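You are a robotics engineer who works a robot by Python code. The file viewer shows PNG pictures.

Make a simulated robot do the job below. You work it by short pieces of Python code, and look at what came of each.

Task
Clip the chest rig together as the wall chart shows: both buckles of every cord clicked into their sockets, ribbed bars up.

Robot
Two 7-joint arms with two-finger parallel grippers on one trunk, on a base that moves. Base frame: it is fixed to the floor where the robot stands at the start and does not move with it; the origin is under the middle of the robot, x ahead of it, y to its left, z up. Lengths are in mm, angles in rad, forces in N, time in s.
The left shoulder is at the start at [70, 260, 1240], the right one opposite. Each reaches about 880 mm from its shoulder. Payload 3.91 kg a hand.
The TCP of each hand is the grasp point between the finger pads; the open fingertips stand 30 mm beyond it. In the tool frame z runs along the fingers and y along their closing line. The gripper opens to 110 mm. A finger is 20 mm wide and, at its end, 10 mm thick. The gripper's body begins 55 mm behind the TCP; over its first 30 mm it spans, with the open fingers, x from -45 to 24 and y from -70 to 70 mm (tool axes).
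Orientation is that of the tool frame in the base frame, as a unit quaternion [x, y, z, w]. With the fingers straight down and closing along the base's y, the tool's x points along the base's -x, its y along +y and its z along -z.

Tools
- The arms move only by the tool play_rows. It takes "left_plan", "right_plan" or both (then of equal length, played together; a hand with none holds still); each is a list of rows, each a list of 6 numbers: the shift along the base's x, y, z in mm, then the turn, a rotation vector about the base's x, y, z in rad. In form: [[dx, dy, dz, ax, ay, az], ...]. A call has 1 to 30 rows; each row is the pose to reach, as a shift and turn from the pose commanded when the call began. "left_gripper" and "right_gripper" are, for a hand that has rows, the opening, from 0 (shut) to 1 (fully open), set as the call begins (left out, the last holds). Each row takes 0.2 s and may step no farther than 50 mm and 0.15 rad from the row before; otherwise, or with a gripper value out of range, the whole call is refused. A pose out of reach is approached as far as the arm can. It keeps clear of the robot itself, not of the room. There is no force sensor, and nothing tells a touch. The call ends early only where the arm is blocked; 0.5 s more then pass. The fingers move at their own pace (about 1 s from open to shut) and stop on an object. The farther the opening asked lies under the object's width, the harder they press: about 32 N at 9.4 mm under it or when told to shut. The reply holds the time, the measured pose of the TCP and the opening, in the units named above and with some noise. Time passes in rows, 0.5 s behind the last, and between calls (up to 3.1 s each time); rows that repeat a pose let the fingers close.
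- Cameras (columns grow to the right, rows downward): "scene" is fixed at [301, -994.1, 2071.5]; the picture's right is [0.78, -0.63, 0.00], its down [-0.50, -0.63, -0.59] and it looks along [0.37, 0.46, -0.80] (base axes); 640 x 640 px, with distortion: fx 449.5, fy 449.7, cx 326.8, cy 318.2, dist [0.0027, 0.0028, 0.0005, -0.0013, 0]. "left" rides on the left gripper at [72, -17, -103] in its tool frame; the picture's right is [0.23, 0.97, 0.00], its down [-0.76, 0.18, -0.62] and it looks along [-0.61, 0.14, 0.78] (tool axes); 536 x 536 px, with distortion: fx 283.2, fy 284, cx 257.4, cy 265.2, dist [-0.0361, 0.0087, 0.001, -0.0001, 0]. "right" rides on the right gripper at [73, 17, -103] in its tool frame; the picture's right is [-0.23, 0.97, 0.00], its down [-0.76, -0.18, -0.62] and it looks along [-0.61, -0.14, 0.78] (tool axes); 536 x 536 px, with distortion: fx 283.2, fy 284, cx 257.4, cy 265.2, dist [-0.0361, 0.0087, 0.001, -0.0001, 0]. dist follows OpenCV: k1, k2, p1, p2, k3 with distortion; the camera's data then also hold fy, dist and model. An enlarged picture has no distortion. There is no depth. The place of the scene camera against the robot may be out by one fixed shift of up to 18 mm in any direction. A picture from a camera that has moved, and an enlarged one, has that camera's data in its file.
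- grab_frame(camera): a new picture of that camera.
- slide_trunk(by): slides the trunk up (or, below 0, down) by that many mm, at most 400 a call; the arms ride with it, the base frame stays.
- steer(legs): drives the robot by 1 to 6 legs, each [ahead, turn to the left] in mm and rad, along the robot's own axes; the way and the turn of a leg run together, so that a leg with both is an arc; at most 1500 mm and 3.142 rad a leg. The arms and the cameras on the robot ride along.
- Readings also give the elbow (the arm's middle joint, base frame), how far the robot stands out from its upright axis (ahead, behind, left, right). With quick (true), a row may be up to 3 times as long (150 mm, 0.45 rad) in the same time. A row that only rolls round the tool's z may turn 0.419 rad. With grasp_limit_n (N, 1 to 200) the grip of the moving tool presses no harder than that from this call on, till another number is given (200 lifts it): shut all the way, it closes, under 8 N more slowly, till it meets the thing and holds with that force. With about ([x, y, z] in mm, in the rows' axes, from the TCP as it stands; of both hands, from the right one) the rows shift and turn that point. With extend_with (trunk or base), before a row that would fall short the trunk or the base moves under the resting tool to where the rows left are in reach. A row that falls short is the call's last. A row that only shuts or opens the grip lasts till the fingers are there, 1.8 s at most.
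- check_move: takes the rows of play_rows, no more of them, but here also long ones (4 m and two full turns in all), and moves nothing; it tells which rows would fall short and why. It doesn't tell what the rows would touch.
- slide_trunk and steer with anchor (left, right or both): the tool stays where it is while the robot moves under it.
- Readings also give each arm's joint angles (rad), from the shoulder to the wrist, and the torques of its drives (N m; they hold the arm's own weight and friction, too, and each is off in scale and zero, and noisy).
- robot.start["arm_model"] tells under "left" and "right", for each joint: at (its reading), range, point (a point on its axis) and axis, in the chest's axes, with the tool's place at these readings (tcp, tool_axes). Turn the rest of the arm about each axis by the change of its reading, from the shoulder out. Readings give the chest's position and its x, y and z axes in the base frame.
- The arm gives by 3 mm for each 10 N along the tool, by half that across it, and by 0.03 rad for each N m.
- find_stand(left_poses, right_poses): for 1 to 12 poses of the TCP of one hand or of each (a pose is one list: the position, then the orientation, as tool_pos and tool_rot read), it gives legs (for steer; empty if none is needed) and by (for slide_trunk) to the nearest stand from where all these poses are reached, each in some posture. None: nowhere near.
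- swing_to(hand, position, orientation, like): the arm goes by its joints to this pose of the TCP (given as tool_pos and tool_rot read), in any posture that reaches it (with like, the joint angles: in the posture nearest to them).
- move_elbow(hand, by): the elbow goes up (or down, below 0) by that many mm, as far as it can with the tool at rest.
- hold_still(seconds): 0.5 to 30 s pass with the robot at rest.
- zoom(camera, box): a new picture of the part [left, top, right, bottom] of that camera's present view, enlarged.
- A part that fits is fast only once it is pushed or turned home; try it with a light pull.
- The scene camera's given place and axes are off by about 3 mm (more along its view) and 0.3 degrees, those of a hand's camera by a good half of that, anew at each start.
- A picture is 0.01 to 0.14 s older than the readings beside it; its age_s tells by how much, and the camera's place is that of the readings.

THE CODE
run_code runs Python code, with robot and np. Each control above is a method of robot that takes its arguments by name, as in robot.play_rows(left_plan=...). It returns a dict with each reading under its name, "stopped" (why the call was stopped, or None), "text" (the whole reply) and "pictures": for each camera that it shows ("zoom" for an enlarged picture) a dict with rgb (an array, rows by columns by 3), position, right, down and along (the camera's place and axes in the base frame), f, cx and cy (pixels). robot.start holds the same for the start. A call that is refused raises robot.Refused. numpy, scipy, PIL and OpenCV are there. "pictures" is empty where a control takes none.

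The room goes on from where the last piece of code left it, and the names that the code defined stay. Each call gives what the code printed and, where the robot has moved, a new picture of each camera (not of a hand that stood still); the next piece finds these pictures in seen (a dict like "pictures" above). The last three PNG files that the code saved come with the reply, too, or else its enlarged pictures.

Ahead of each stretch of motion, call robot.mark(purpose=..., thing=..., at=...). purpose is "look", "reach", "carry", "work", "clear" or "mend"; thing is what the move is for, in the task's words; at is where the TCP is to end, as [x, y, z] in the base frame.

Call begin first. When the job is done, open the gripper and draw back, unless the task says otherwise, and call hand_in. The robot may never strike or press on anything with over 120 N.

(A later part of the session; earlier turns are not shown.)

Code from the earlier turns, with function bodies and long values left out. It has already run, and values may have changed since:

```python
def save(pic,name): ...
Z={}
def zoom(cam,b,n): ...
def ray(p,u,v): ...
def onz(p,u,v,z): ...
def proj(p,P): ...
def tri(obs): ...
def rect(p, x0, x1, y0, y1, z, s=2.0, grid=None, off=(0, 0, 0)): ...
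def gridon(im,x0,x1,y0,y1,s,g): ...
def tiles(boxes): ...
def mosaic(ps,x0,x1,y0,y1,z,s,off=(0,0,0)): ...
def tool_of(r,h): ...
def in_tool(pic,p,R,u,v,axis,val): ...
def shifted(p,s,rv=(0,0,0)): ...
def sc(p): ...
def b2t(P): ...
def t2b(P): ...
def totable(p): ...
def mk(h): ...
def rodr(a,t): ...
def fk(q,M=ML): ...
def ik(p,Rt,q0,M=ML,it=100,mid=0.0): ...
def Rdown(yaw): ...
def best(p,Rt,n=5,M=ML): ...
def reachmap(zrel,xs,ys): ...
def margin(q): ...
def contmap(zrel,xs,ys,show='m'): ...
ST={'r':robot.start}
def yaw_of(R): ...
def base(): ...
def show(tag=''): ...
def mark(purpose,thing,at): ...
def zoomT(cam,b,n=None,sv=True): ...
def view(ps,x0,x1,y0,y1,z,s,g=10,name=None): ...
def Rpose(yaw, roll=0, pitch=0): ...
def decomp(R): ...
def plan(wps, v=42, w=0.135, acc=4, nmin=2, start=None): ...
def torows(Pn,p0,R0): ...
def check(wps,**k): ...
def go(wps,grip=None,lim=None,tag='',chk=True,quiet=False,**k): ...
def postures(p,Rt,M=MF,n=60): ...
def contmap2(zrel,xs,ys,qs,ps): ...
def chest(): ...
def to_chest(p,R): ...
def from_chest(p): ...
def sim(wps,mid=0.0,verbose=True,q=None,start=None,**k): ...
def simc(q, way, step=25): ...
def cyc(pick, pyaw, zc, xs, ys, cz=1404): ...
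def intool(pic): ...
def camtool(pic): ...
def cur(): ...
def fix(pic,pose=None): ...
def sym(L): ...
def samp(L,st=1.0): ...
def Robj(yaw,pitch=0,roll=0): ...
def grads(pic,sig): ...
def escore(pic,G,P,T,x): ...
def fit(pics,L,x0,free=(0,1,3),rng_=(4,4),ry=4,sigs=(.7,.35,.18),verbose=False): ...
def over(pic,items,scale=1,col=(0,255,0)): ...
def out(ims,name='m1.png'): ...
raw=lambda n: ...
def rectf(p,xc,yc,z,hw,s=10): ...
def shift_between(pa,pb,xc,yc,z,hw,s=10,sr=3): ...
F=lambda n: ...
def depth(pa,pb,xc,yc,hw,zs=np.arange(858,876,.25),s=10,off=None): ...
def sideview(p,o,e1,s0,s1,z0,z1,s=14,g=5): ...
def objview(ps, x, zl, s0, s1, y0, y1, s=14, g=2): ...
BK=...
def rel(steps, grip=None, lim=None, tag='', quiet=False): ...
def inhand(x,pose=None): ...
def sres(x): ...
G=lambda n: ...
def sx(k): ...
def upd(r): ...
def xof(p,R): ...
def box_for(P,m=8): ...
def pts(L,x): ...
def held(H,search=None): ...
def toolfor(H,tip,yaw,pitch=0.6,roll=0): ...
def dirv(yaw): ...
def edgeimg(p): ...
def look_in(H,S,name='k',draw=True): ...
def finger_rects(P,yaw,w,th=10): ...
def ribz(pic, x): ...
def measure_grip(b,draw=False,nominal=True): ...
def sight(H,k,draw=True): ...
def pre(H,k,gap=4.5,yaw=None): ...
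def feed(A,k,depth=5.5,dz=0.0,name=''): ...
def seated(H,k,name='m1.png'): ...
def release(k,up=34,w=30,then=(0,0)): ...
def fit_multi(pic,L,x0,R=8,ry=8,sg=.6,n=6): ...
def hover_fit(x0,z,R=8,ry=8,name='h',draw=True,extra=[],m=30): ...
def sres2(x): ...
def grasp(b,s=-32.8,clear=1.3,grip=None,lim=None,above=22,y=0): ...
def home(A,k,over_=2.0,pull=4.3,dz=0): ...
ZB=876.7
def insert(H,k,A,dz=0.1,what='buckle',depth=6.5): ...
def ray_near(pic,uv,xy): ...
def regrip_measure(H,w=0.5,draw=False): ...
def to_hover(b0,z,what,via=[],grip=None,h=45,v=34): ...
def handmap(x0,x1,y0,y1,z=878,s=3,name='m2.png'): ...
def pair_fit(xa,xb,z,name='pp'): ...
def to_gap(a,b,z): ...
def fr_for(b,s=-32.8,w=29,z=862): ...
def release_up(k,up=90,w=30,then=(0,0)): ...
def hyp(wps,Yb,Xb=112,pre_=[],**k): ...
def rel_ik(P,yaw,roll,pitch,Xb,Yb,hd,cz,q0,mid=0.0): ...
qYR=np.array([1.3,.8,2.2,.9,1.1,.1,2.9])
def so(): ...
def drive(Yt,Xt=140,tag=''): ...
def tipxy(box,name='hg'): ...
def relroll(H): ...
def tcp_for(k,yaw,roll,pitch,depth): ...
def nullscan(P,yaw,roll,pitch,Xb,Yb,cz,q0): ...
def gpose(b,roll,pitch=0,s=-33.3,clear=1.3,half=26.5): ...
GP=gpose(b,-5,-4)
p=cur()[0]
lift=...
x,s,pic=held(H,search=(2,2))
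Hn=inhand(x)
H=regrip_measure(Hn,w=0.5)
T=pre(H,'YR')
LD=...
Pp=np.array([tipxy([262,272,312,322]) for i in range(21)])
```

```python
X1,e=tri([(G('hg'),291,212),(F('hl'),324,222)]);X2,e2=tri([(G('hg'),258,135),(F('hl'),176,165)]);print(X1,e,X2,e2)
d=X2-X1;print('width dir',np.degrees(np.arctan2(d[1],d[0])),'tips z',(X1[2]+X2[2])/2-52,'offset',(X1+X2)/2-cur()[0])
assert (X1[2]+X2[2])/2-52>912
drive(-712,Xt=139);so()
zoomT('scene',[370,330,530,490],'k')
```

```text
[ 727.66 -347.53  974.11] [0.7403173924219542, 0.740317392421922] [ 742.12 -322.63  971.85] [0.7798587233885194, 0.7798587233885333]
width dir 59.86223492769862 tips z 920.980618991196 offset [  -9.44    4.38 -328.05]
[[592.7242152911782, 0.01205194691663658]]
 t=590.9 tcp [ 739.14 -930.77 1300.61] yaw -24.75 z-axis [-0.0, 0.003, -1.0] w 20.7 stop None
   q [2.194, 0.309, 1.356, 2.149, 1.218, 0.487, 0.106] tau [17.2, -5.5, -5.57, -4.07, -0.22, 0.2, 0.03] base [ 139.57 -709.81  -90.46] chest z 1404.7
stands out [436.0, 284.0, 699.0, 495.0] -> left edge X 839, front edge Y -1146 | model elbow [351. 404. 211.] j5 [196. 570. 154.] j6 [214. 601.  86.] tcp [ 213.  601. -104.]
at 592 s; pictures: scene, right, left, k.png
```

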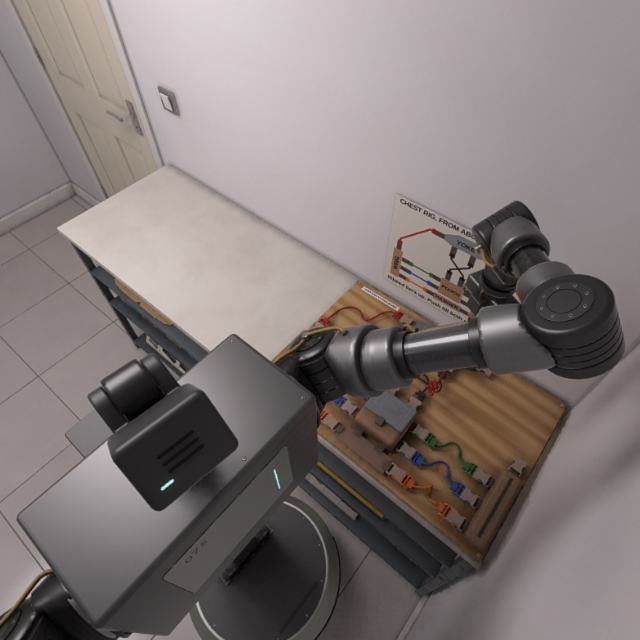

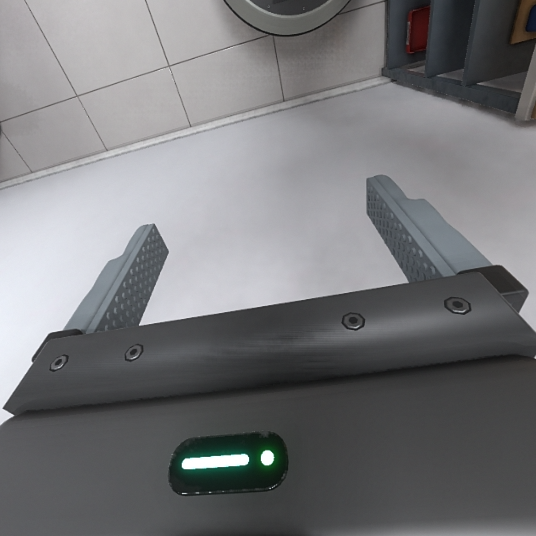

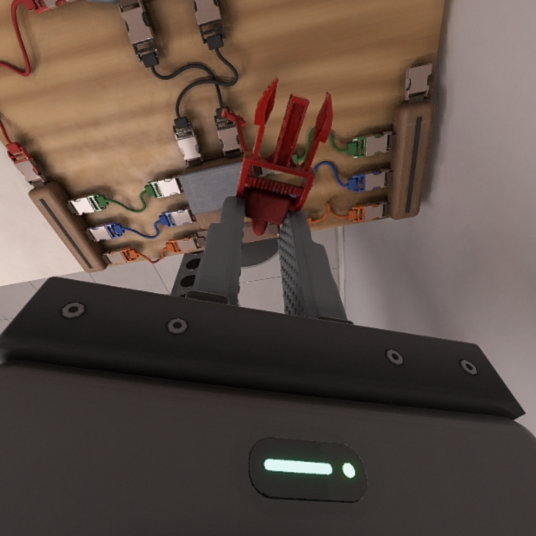

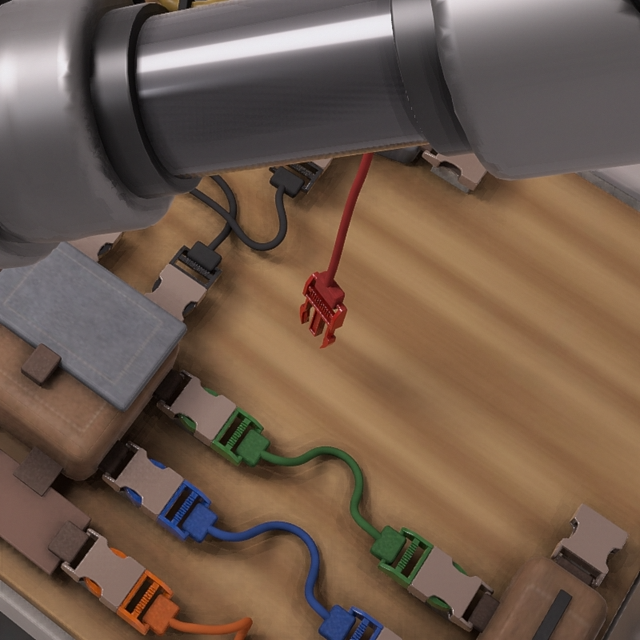

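```python
def redpos(box):
    zoomT('scene',box,'hg',False);pic=G('hg');im=pic['rgb'].astype(float)
    m=(im[...,0]>2.3*im[...,1])&(im[...,0]>50);ys,xs=np.nonzero(m);k=ys>ys.max()-60
    return onz(pic,xs[k].mean(),ys[k].mean(),935)[:2]
for j in range(8):
    d=np.array([redpos([410,365,480,435]) for i in range(7)]);print(d.mean(0).round(),'range',np.ptp(d,axis=0).round())
    if np.ptp(d,axis=0).max()<4:break
out([G('hg')['rgb']],'m1.png')
```

```text
[ 726. -931.] range [ 6. 28.]
[ 726. -932.] range [ 2. 11.]
[ 727. -931.] range [0. 0.]
at 602 s; pictures: m1.png
```

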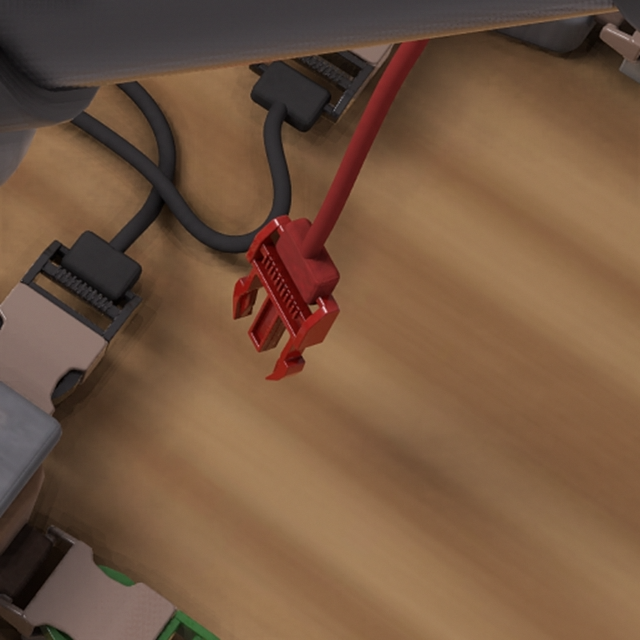

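```python
r=upd(robot.slide_trunk(by=-40));show('trunk')
T=pre(H,'YR')
z0=cur()[0][2]
LD=[([766,-956,z0-12],-25),([815,-1002,1197],-22),([862,-1048,1125],-2),([895,-1086,1045],38),([916,-1086,975],72,-1,0),(T[0]+[-2,-6,12],T[1]-3,T[2],T[3]),T]
print(check(LD+[(T[0]+[0,37,0],)+T[1:]],v=29))
go(LD,v=29);so()
H=regrip_measure(H);print(relroll(H))
A=sight(H,'YR')
zoomT('scene',[400,340,560,500],'k')
```

```text
trunk t=602.7 tcp [ 738.9  -929.46 1260.87] yaw -24.75 z-axis [-0.0, 0.003, -1.0] w 20.7 stop None
   q [2.192, 0.309, 1.356, 2.15, 1.22, 0.483, 0.106] tau [17.18, -5.15, -5.6, -4.46, -0.15, 0.04, 0.06] base [ 139.59 -709.71  -90.46] chest z 1365.4
(25, 'every row is in reach')
 t=608.3 tcp [  925.5  -1058.66   919.71] yaw 90.94 z-axis [0.029, -0.009, -1.0] w 20.7 stop None
   q [1.408, 0.929, 2.58, 0.787, 0.778, 0.473, 2.758] tau [19.99, 4.15, -2.97, -4.33, -0.04, 0.09, -0.02] base [ 139.59 -709.71  -90.46] chest z 1365.6
stands out [401.0, 284.0, 844.0, 494.0] -> left edge X 984, front edge Y -1111 | model elbow [276. 573. -60.] j5 [ 306.  767. -187.] j6 [ 339.  783. -256.] tcp [ 341.  789. -446.]
grip [33.27  0.74 25.44] was [33.17  0.27 25.67] | free fit z,yaw,pitch,roll [893.37  88.92   1.23  -0.18] expected [893.73  90.03   0.91  -0.08] rib [0.87 0.26] 0.58
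[-2.02 -1.57  1.55]
tip in socket frame [-4.07 -0.58  0.15] dyaw -1.18 pitch 1.07 roll -0.13 | slip [-0.01  0.  ] 0.00 rib dz 0.64 | socket [ 926.4  -991.05  894.4    90.62] z by scale 894.36 scores 0.54 0.37
at 608 s; pictures: scene, right, left, m1.png, k.png
```

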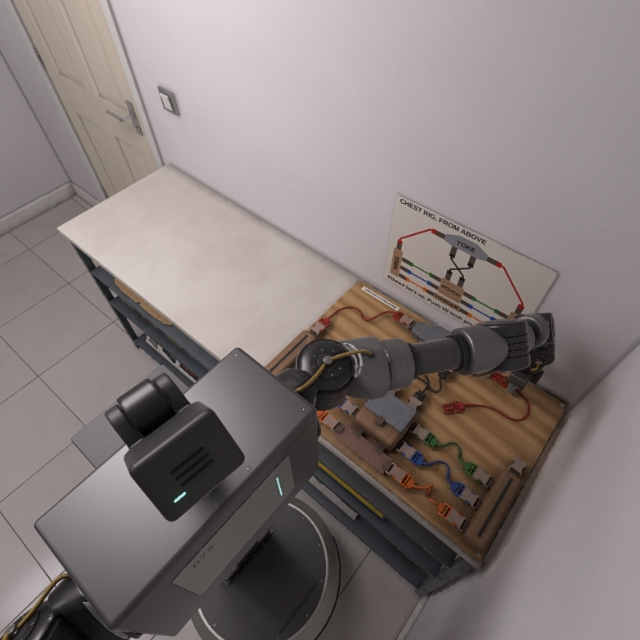

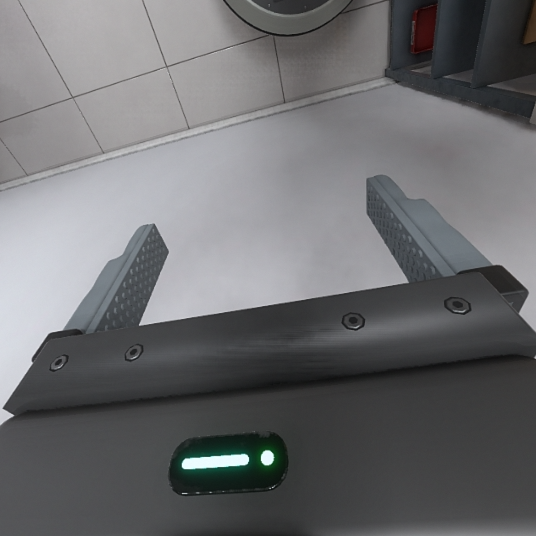

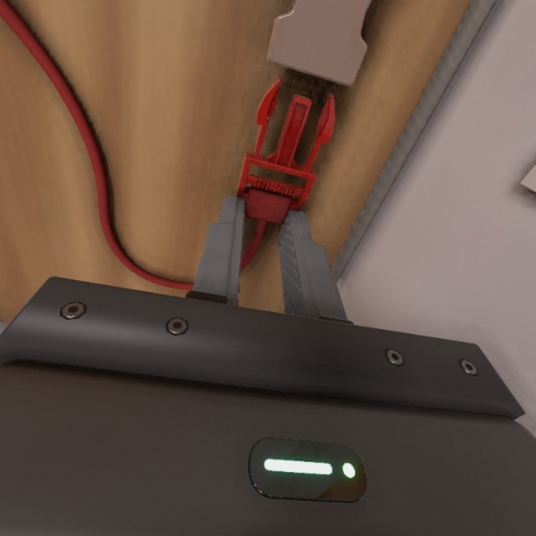

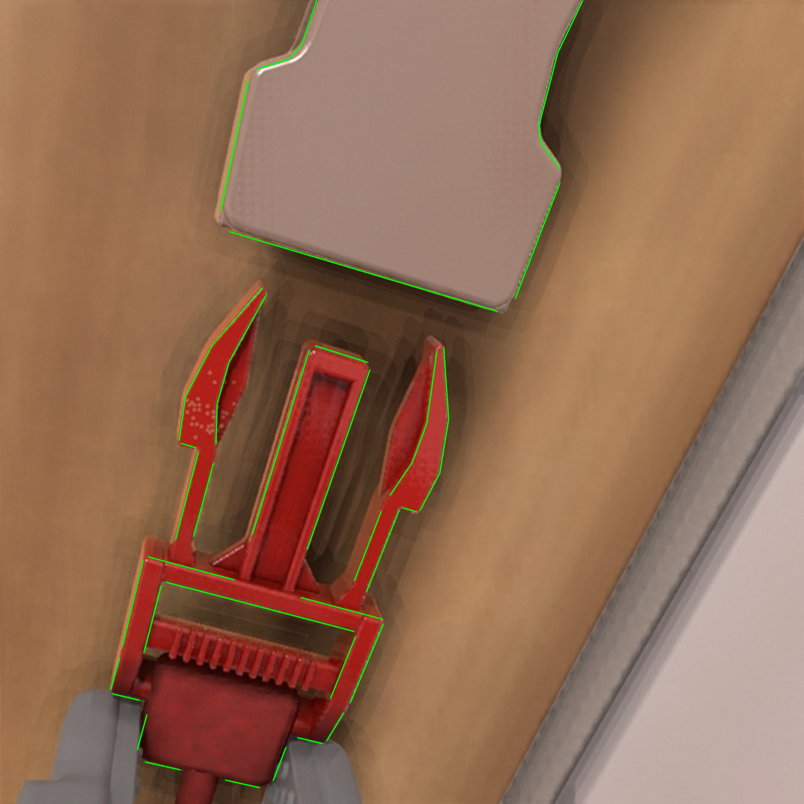

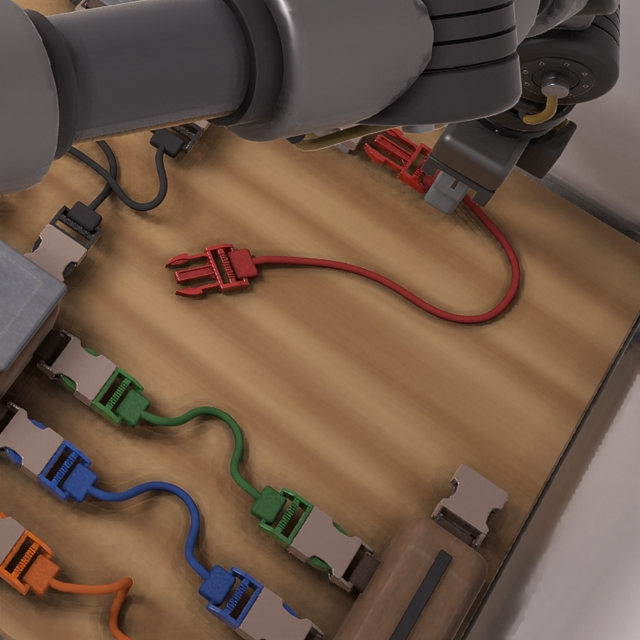

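```python
res=insert(H,'YR',A,dz=-0.4,what='right red cord, first buckle');print(res is True);so()
zoomT('scene',[430,380,490,440],'k',False);pic=G('k')
out([gridon(mosaic([pic],680,840,-1060,-900,879,4),680,840,-1060,-900,4,20)],'m2.png')
```

```text
t=609.8 tcp [  925.9  -1047.85   918.99] yaw 92.10 z-axis [0.029, -0.009, -1.0] w 20.7 stop None
   q [1.415, 0.93, 2.552, 0.822, 0.789, 0.44, 2.763] tau [17.25, 3.85, -2.97, -4.07, -0.16, 0.6, 0.05] base [ 139.57 -709.81  -90.46] chest z 1365.6
tip in socket frame [ 6.5   0.13 -0.61] dyaw -0.07 pitch 1.03 roll -0.12 | slip [-0.02 -0.03] -0.05 rib dz 0.61 | socket [ 926.23 -990.85  894.4    90.47] z by scale 894.20 scores 0.45 0.55
 t=611.9 tcp [  926.08 -1023.52   919.86] yaw 91.99 z-axis [0.029, -0.01, -1.0] w 20.7 stop None
   q [1.442, 0.932, 2.496, 0.908, 0.806, 0.379, 2.712] tau [17.93, 2.11, -3.02, -3.35, -0.03, 0.35, 0.16] base [ 139.59 -709.71  -90.46] chest z 1365.6
seated: tip in socket frame [30.67 -0.36  0.23] slip [-0.05 -0.05] socket [ 925.99 -990.71  894.4    90.07] z by scale 895.89
True
stands out [401.0, 284.0, 845.0, 494.0] -> left edge X 985, front edge Y -1111 | model elbow [275. 575. -51.] j5 [ 279.  768. -184.] j6 [ 305.  783. -255.] tcp [ 307.  789. -445.]
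at 612 s; pictures: scene, left, m1.png, m2.png
```

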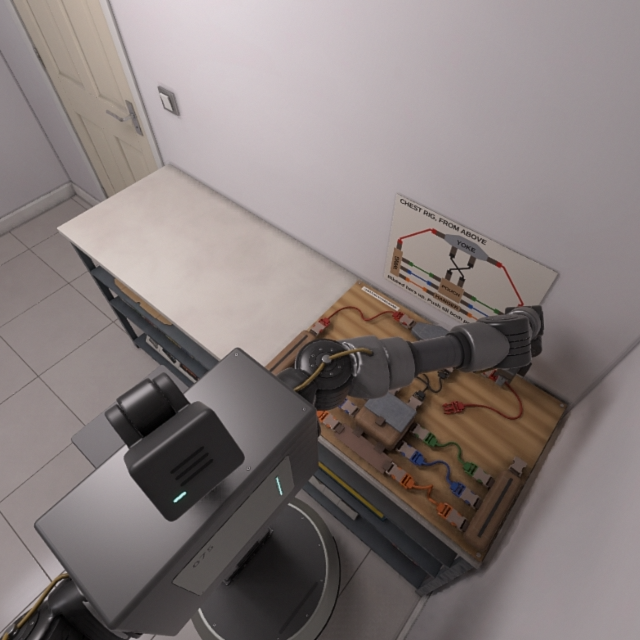

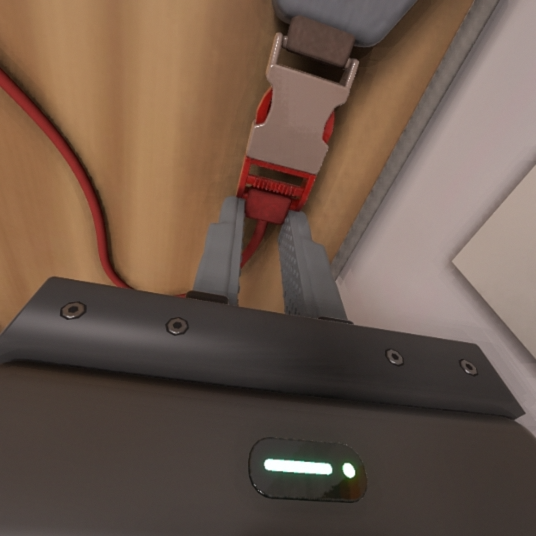

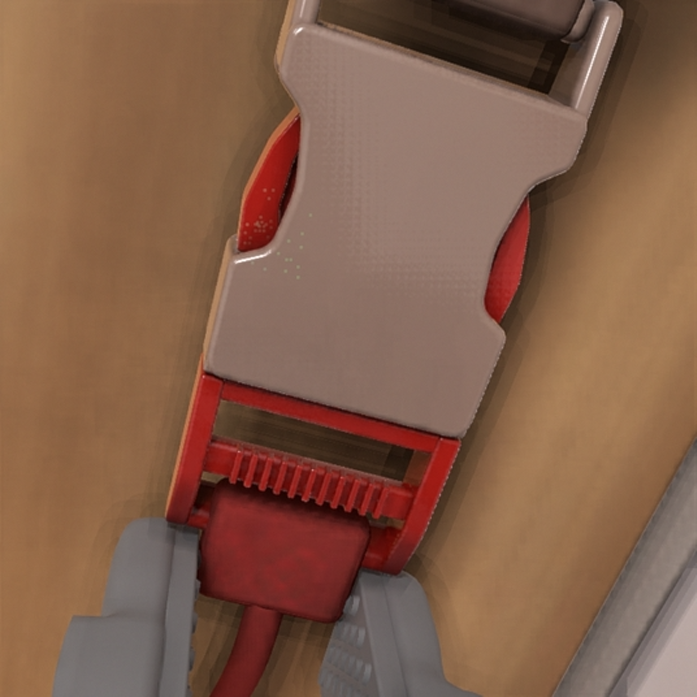

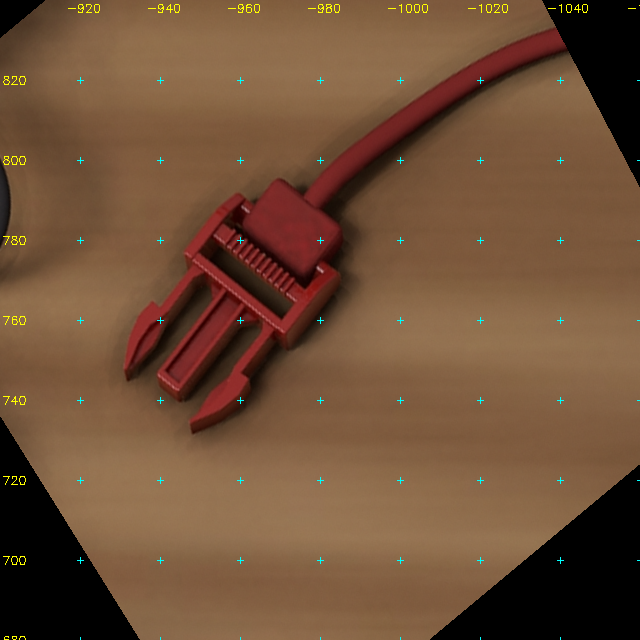

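```python
g,s=fit_multi(pic,BK,np.array([764,-960,ZB,143,-2.5,0]),6,8);print(g,s)
g[3]-=360
yawB=g[3];ysave=ST['yaw'];ST['yaw']=yawB;GP=gpose(g,5.5,0);ST['yaw']=ysave;R_=Rpose(*GP[1:]);print(GP)
p=cur()[0]
via=[([895,-1015,968],75,0,0),([850,-1000,975],0,0,0),([808,-985,972],-130,3,0),(GP[0]-R_[:,2]*42,)+GP[1:]]
Tq=tcp_for('RWT',-180,5.5,3.3,-4.5)
rest=[GP,(GP[0]+[0,-2,20],)+GP[1:],([800,-1040,1000],-205,5.5,1),([815,-1130,975],-185,5.5,3),(Tq+[3,6,10],-180,5.5,3.3),(Tq,-180,5.5,3.3),(Tq+[-37,0,0],-180,5.5,3.3)]
W=[(p+[-3,0,34],92,-1.6,-.6)]+via+rest
q=sim(W,verbose=5,v=30);print('elbow x',[round(fk(k)[2][3][0]) for k in q]);print(check(W,v=30))
```

```text
[ 765.2  -958.34  876.7   141.04   -2.5     0.  ] 0.5711757221586331
(array([ 792.83, -977.14,  905.29]), np.float64(-218.96460166830468), 5.5, 0)
1 [  926. -1024.   927.    92.] [1.47 0.92 2.46 0.94 0.81 0.37 2.7 ] 0
6 [  888. -1013.   969.    67.] [1.59 0.78 2.17 1.22 0.99 0.21 2.27] 0
11 [  863. -1004.   974.    29.] [1.51 0.67 2.03 1.34 1.15 0.05 1.62] 0
16 [ 846. -999.  975.  -10.] [ 1.42  0.6   1.93  1.41  1.28 -0.07  0.96] 0
21 [ 831. -994.  975.  -48.] [ 1.34  0.54  1.85  1.47  1.38 -0.17  0.29] 0
26 [ 818. -990.  974.  -87.] [ 1.29  0.49  1.8   1.54  1.44 -0.26 -0.4 ] 0
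31 [ 809. -986.  972. -125.] [ 1.29  0.48  1.82  1.61  1.44 -0.3  -1.13] 0
36 [ 804. -981.  970. -164.] [ 1.32  0.5   1.87  1.63  1.44 -0.3  -1.86] 0
41 [ 800. -976.  962. -202.] [ 1.33  0.55  1.92  1.6   1.44 -0.26 -2.56] 0
46 [ 793. -985.  945. -218.] [ 1.3   0.54  1.95  1.55  1.42 -0.26 -2.78] 0
51 [  812. -1105.   986.  -190.] [ 1.49  0.51  1.95  1.26  1.31 -0.04 -1.96] 0
56 [  778. -1170.   923.  -180.] [ 1.41  0.46  2.13  1.06  1.13  0.   -1.58] 0
57 [  771. -1170.   923.  -180.] [ 1.41  0.44  2.13  1.1   1.13 -0.01 -1.59] 0
elbow x [279, 284, 294, 305, 314, 322, 328, 334, 339, 343, 347, 350, 353, 356, 358, 360, 362, 364, 366, 368, 369, 370, 372, 373, 374, 375, 376, 377, 378, 378, 378, 378, 377, 376, 375, 374, 373, 371, 369, 367, 366, 364, 362, 358, 357, 366, 374, 382, 386, 386, 383, 380, 375, 368, 380, 390, 394]
(57, 'every row is in reach')
at 612 s; pictures: scene
```

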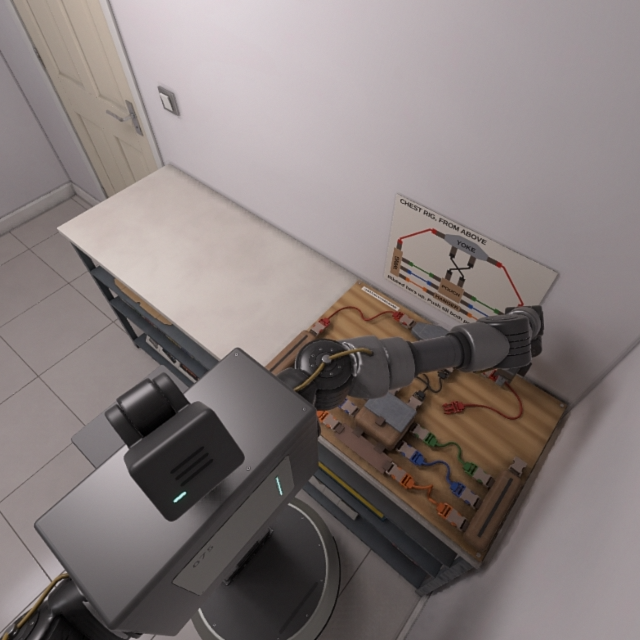

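```python
release('YR',up=34,w=30,then=(-4,0))
mark('reach','right red cord, second buckle',GP[0])
go(via,v=34,grip=29);so()
b=hover_fit(g,ZB,R=4,ry=4);GP=gpose(b,5.5,0);print(GP)
```

```text
t=623.5 tcp [ 797.36 -974.22  948.13] yaw 140.79 z-axis [-0.056, -0.076, -0.995] w 30.0 stop None
   q [1.429, 0.609, 2.054, 1.6, 1.265, -0.155, -2.901] tau [19.17, 3.12, -6.13, -1.08, 0.2, 0.19, 0.06] base [ 139.59 -709.71  -90.46] chest z 1362.4
stands out [435.0, 284.0, 742.0, 494.0] -> left edge X 882, front edge Y -1145 | model elbow [359. 499. -56.] j5 [ 247.  682. -149.] j6 [ 243.  671. -226.] tcp [ 258.  660. -415.]
buckle [ 765.95 -958.47  876.7  -219.1    -2.5     0.  ] 0.60 | free [ 765.99 -958.56  876.22 -219.21   -2.45    0.42] 0.58 rib dz -0.00
(array([ 793.53, -977.33,  905.29]), np.float64(-219.1034752853659), 5.5, 0)
at 624 s; pictures: scene, left, m1.png
```

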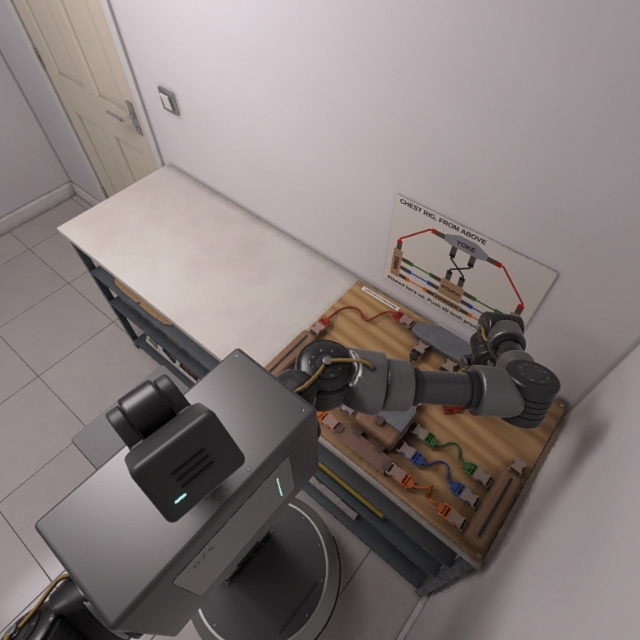

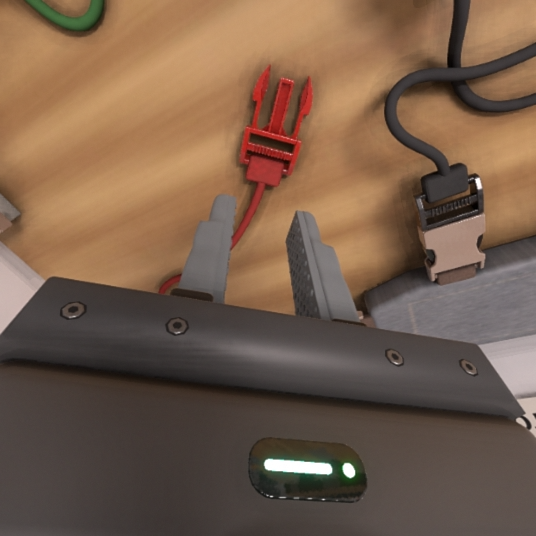

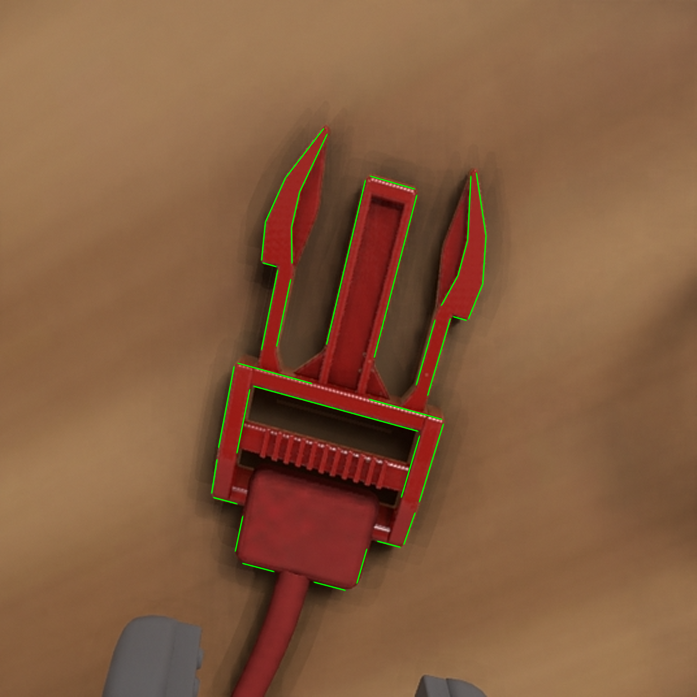

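```python
R_=Rpose(*GP[1:])
go([(GP[0]-R_[:,2]*20,)+GP[1:],GP],v=18,quiet=True);rel([[0,0,0]],grip=0,tag='gripped')
H=measure_grip(b,nominal=True);print(relroll(H))
T=pre(H,'RWT',yaw=-180);print(T)
assert relroll(H)[2]<-3.5
mark('carry','right red cord, second buckle to the top socket of the right wing',T[0])
p=cur()[0]
go([(p+[0,-3,18],)+GP[1:],([800,-1040,975],-203,T[2],1),([810,-1115,950],-184,T[2],T[3]),(T[0]+[3,20,3],)+T[1:]],v=27);so()
H=regrip_measure(H,w=0.5);print(relroll(H))
r=robot.grab_frame(camera='left')['pictures']['left'];Z['lw']=dict(r);Z['lw']['tool']=cur();save(r,'l.png')
```

```text
gripped t=625.7 tcp [ 793.25 -978.07  905.43] yaw 140.77 z-axis [-0.064, -0.07, -0.996] w 20.8 stop None
   q [1.332, 0.607, 2.155, 1.503, 1.204, -0.192, -2.819] tau [19.57, 4.14, -6.22, -0.54, 0.15, 0.13, -0.01] base [ 139.59 -709.71  -90.46] chest z 1362.4
grip [33.37  0.25 27.23] pose [ 765.81 -958.68  878.48  139.96   -0.05    1.31] free fit [878.62 140.14   2.31   2.62] 0.58
[-0.84  0.28 -4.12]
(array([  807.39, -1170.52,   920.48]), np.float64(-179.03047394455342), np.float64(4.101228938367973), np.float64(1.1409212667324051))
 t=628.6 tcp [  810.7  -1148.78   923.33] yaw -178.94 z-axis [-0.01, -0.076, -0.997] w 20.8 stop None
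   q [1.48, 0.562, 2.293, 1.087, 0.949, 0.148, -1.723] tau [27.82, 1.59, -4.68, -2.88, 0.12, 0.0, -0.02] base [ 139.57 -709.81  -90.46] chest z 1365.9
stands out [485.0, 284.0, 722.0, 494.0] -> left edge X 862, front edge Y -1195 | model elbow [374. 481. -48.] j5 [ 401.  675. -177.] j6 [ 418.  676. -253.] tcp [ 433.  674. -442.]
grip [33.43  0.29 27.47] was [33.37  0.25 27.23] | free fit z,yaw,pitch,roll [ 895.64 -180.03    0.66    1.94] expected [ 896.54 -179.76    0.31    0.22] rib [0.93 0.27] 0.56
[-0.85  0.1  -3.26]
at 629 s; pictures: scene, left, l.png
```

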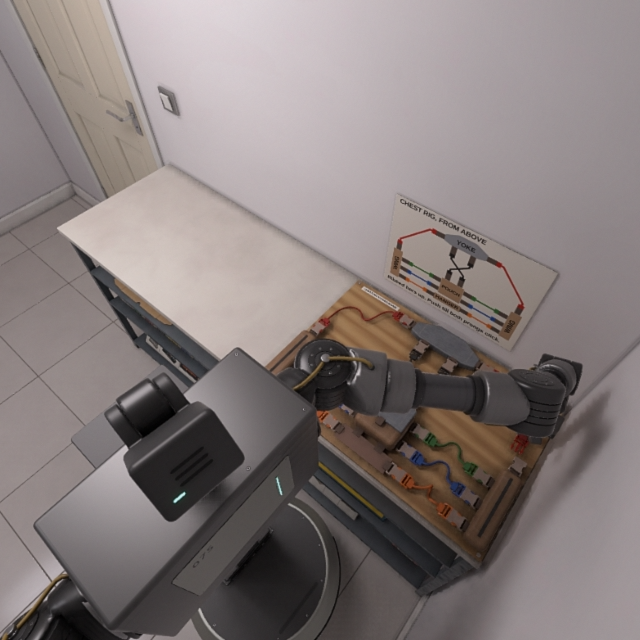

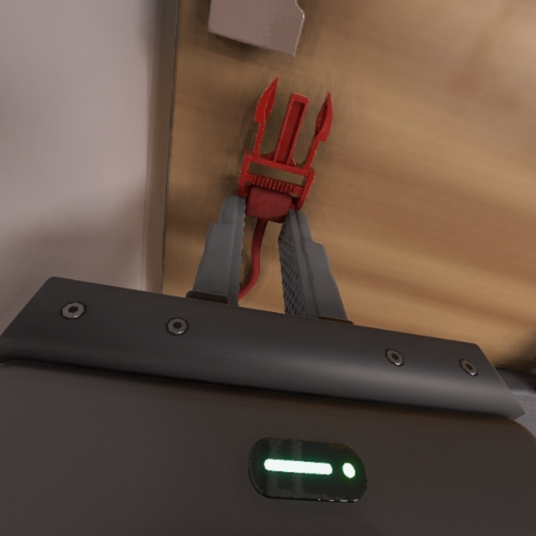

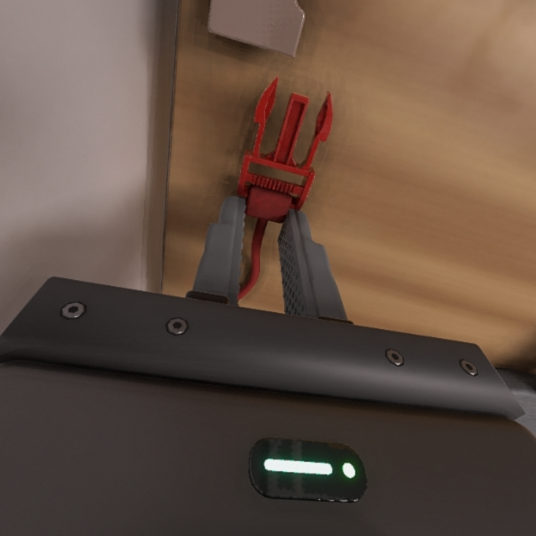

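```python
S=sx('RWT');T=toolfor(H,S[:3]-4.5*dirv(-180),-179.85,pitch=0.8,roll=0.8);print(T)
go([T],v=14);so()
H=regrip_measure(H,w=0.5);print(relroll(H))
A=sight(H,'RWT')
```

```text
(array([  807.37, -1170.56,   920.83]), np.float64(-179.01298715516145), np.float64(4.0424455866191025), np.float64(0.9625113747252774))
 t=630.0 tcp [  807.77 -1168.95   919.9 ] yaw -179.12 z-axis [-0.016, -0.073, -0.997] w 20.8 stop None
   q [1.436, 0.557, 2.279, 0.969, 0.988, 0.171, -1.614] tau [29.41, 2.49, -3.68, -3.53, 0.11, -0.38, -0.01] base [ 139.59 -709.71  -90.46] chest z 1366.0
stands out [505.0, 284.0, 719.0, 494.0] -> left edge X 859, front edge Y -1215 | model elbow [373. 480. -61.] j5 [ 421.  675. -182.] j6 [ 439.  675. -257.] tcp [ 453.  672. -447.]
grip [33.44  0.24 27.39] was [33.43  0.29 27.47] | free fit z,yaw,pitch,roll [ 892.45 -180.2     0.99    2.04] expected [ 893.07 -179.96    0.85    0.9 ] rib [1.  0.3] 0.56
[-0.91  0.03 -2.69]
tip in socket frame [-4.05 -3.27 -0.76] dyaw -0.15 pitch 0.92 roll 1.47 | slip [-0.01  0.28] 0.02 rib dz 0.70 | socket [  739.32 -1174.21   894.4    180.9 ] z by scale 893.85 scores 0.50 0.33
at 630 s; pictures: scene, left, m1.png
```

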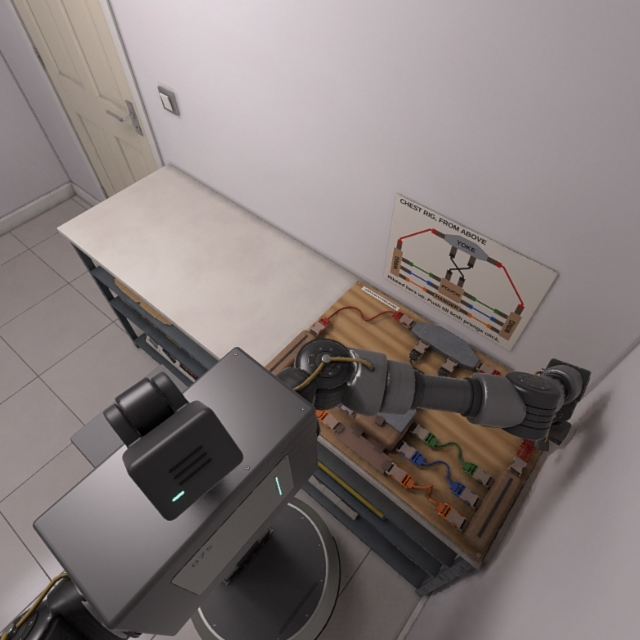

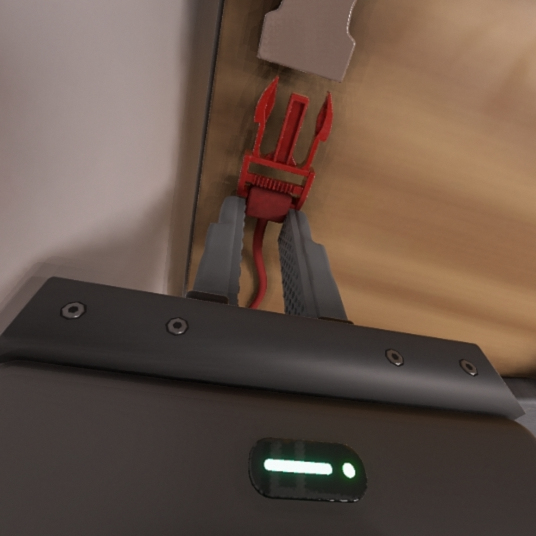

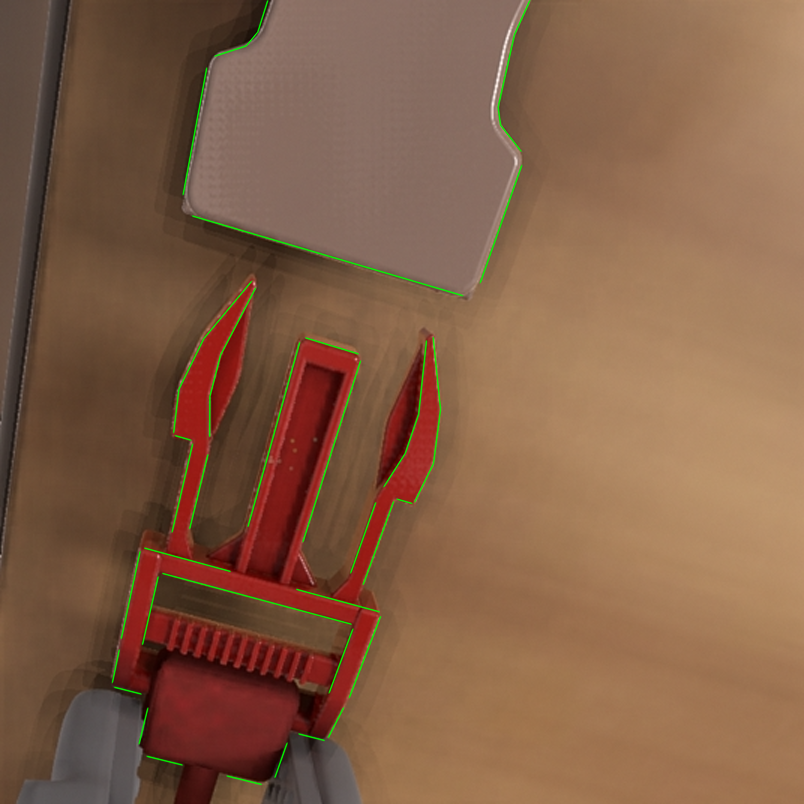

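```python
res=insert(H,'RWT',A,dz=-0.7,what='right red cord, second buckle');print(res is True);so()
```

```text
t=630.9 tcp [  802.69 -1168.42   919.67] yaw -178.03 z-axis [-0.021, -0.08, -0.997] w 20.8 stop None
   q [1.447, 0.539, 2.274, 1.005, 0.986, 0.15, -1.609] tau [34.04, -5.22, 0.13, -5.35, 3.94, -1.32, -0.1] base [ 139.59 -709.71  -90.46] chest z 1366.5
tip in socket frame [ 0.49 -0.87 -0.61] dyaw 2.04 pitch 1.24 roll 1.88 | slip [ 0.03 -0.08] 1.13 rib dz 0.27 | socket [  738.75 -1173.64   894.4    180.69] z by scale 893.53 scores 0.48 0.39
NOT SURE
False
stands out [506.0, 284.0, 714.0, 492.0] -> left edge X 854, front edge Y -1216 | model elbow [377. 475. -58.] j5 [ 422.  669. -181.] j6 [ 440.  669. -256.] tcp [ 455.  665. -445.]
at 631 s; pictures: scene, left, m1.png
```

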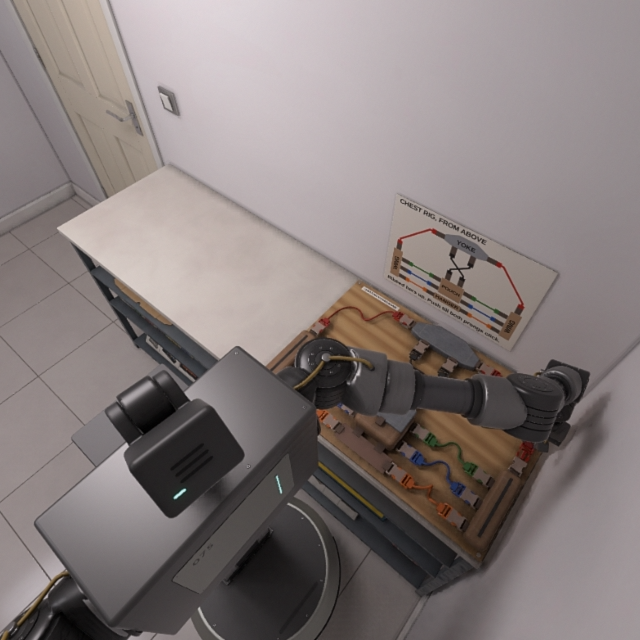

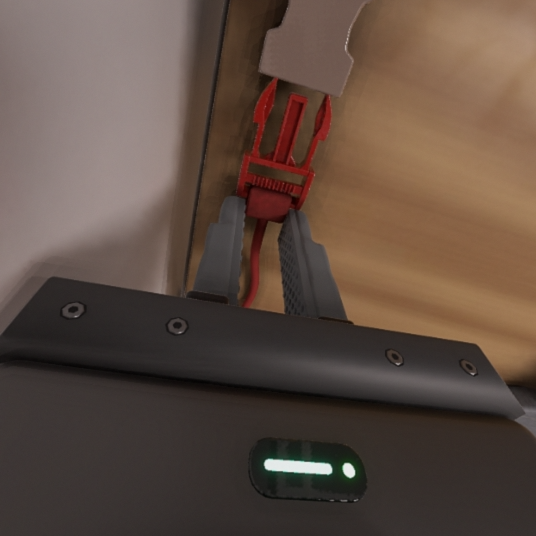

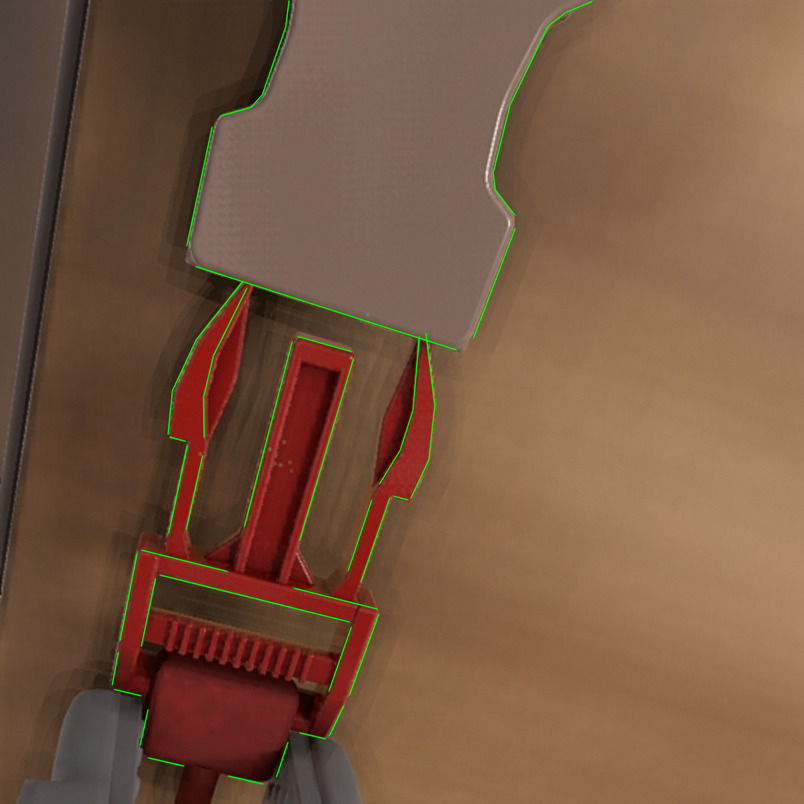

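```python
q=np.array(ST['r']['left_joint angles']);t1=np.array(ST['r']['left_joint torques'])
t0=np.array([29.41, 2.49, -3.68, -3.53, 0.11, -0.38, -0.01]);t00=np.array([27.82, 1.59, -4.68, -2.88, 0.12, 0.0, -0.02])
x,R,Pj,Ax=fk(q);Ab=Robj(base()[2])
J=np.vstack([np.cross(Ax,x-Pj).T/1000,Ax.T])
wt=np.array([1/1.5,1/1.2,1/.7,1/.6,1/.3,1/.25,1/.08])
for tb in(t0,t00):
    d=-(t1-tb)  # external torque
    w=np.linalg.lstsq(J.T*wt[:,None],d*wt,rcond=None)[0];print('F',(Ab@w[:3]).round(1),'M',(Ab@w[3:]).round(2))
    # two-contact model: tip force (3) at the wall-side prong, wall force at the body's lower edge
    def col(pt,f): return np.einsum('ij,ij->i',Ax,np.cross((pt-Pj)/1000,f))
    tip=x+R@np.array([64,-11,27]);body=x+R@np.array([-10,-57,-55])
    M=np.array([col(tip,Ab.T@e) for e in np.eye(3)]+[col(body,Ab.T@[0,1,0])]).T
    s=np.linalg.lstsq(M*wt[:,None],d*wt,rcond=None)[0];print('  tip force',s[:3].round(1),'wall force',s[3].round(1),'resid',((M@s-d)*wt).round(1))
```

```text
F [16.1  2.3 -9.8] M [0.51 0.65 0.03]
  tip force [11.1  1.2 -6.8] wall force 4.1 resid [-0.2 -0.7 -0.7  0.6  0.1 -0.6 -0.1]
F [11.2  5.5 -7.2] M [ 0.39 -0.71  0.13]
  tip force [11.   1.9 -7.2] wall force 5.4 resid [ 0.2  0.6  0.4  0.7  0.  -0.8 -0.4]
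at 631 s; pictures: none, as the robot has not moved
```

```python
mark('mend','right red cord, second buckle: prong tip caught on the socket rim',cur()[0]+[3,-3,-1])
rel([[4,0,0],[8.3,0,-0.3],[8.3,0,-1.0]]);so()
H=regrip_measure(H,w=0.6);print(relroll(H))
A=sight(H,'RWT')
zoomT('scene',[500,432,540,472],'k')
```

```text
t=631.6 tcp [  803.76 -1169.58   919.63] yaw -179.35 z-axis [-0.018, -0.086, -0.996] w 20.8 stop None
   q [1.435, 0.552, 2.274, 0.979, 0.993, 0.152, -1.618] tau [35.59, -0.28, -2.94, -6.8, -0.4, -2.16, 0.46] base [ 139.59 -709.71  -90.58] chest z 1367.1
stands out [505.0, 284.0, 716.0, 495.0] -> left edge X 856, front edge Y -1215 | model elbow [374. 479. -62.] j5 [ 420.  674. -182.] j6 [ 438.  673. -258.] tcp [ 454.  670. -447.]
grip [33.38 -0.09 27.52] was [33.44  0.24 27.39] | free fit z,yaw,pitch,roll [892.17 180.32   0.66   3.46] expected [892.96 179.75   1.     2.24] rib [1.  0.3] 0.55
[-0.13  0.3  -2.06]
tip in socket frame [-0.7  -1.6  -1.11] dyaw 0.32 pitch 0.79 roll 2.85 | slip [-0.01  0.31] -0.07 rib dz 0.47 | socket [  738.68 -1173.95   894.4    180.57] z by scale 893.67 scores 0.49 0.38
at 632 s; pictures: scene, right, m1.png, k.png
```

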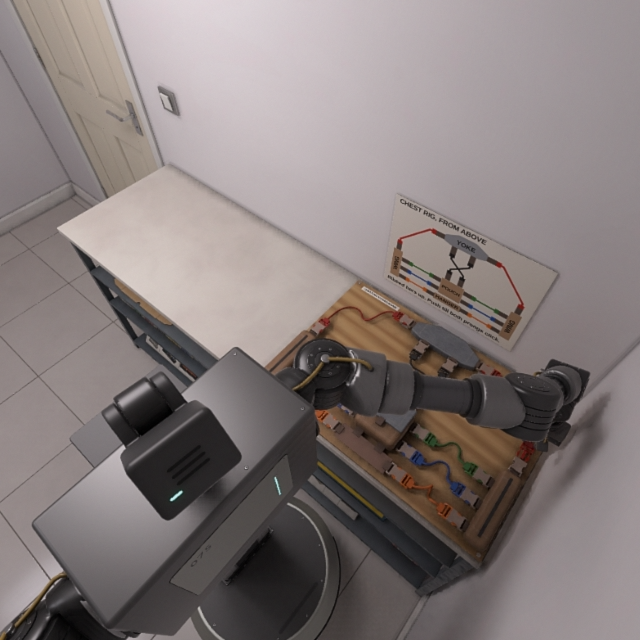

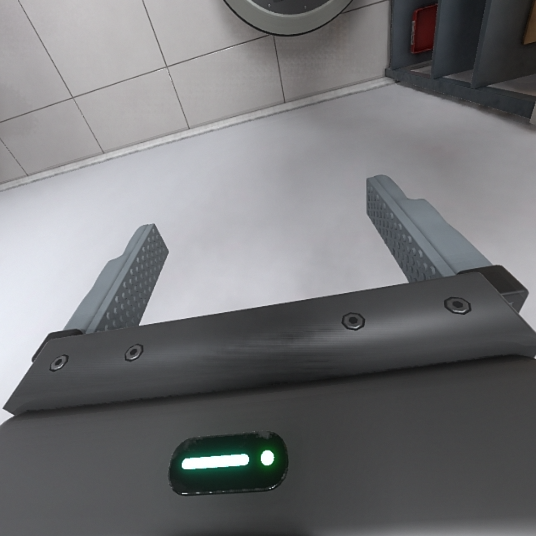

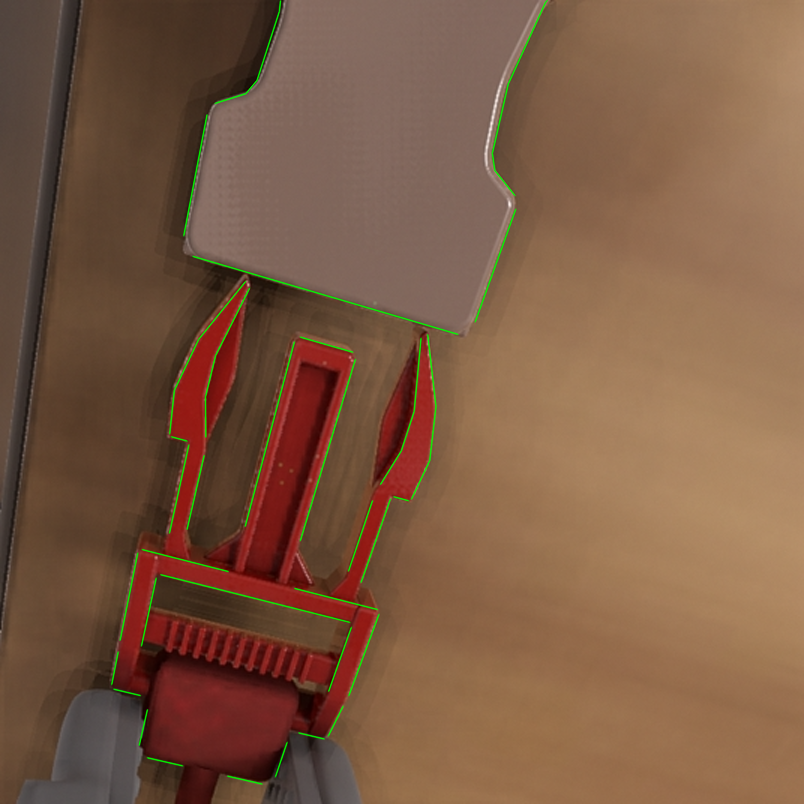

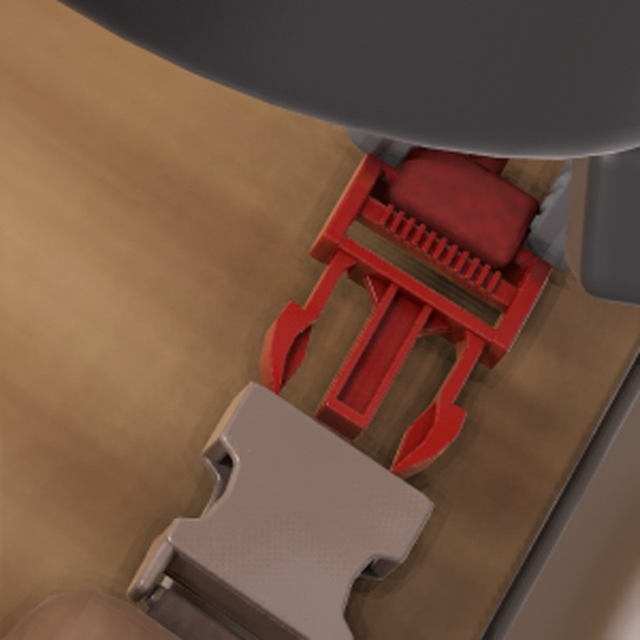

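```python
mark('mend','take the gripper body off the side wall',cur()[0]+[3,4,0])
rel([[0.5,3,0],[1.5,6.5,0]]);so()
H=regrip_measure(H,w=0.6);print(relroll(H))
A=sight(H,'RWT')
zoomT('scene',[500,430,540,470],'k')
```

```text
t=633.2 tcp [  805.93 -1166.86   919.49] yaw -178.71 z-axis [-0.021, -0.069, -0.997] w 20.8 stop None
   q [1.435, 0.553, 2.271, 0.979, 0.998, 0.166, -1.609] tau [27.98, 2.12, -4.32, -3.07, 0.02, 0.14, 0.01] base [ 139.57 -709.81  -90.46] chest z 1366.3
stands out [504.0, 284.0, 718.0, 494.0] -> left edge X 858, front edge Y -1214 | model elbow [374. 479. -61.] j5 [ 420.  675. -182.] j6 [ 438.  674. -257.] tcp [ 451.  670. -447.]
grip [33.39 -0.12 27.42] was [33.38 -0.09 27.52] | free fit z,yaw,pitch,roll [ 892.17 -179.06    0.92    2.81] expected [ 892.82 -178.82    1.01    1.87] rib [1.07 0.3 ] 0.55
[-0.16  0.35 -1.6 ]
tip in socket frame [-2.73 -4.05 -0.97] dyaw 0.91 pitch 0.96 roll 2.34 | slip [-0.02  0.28] -0.09 rib dz 0.50 | socket [  738.72 -1173.96   894.4    180.88] z by scale 893.98 scores 0.50 0.36
at 633 s; pictures: scene, left, m1.png, k.png
```

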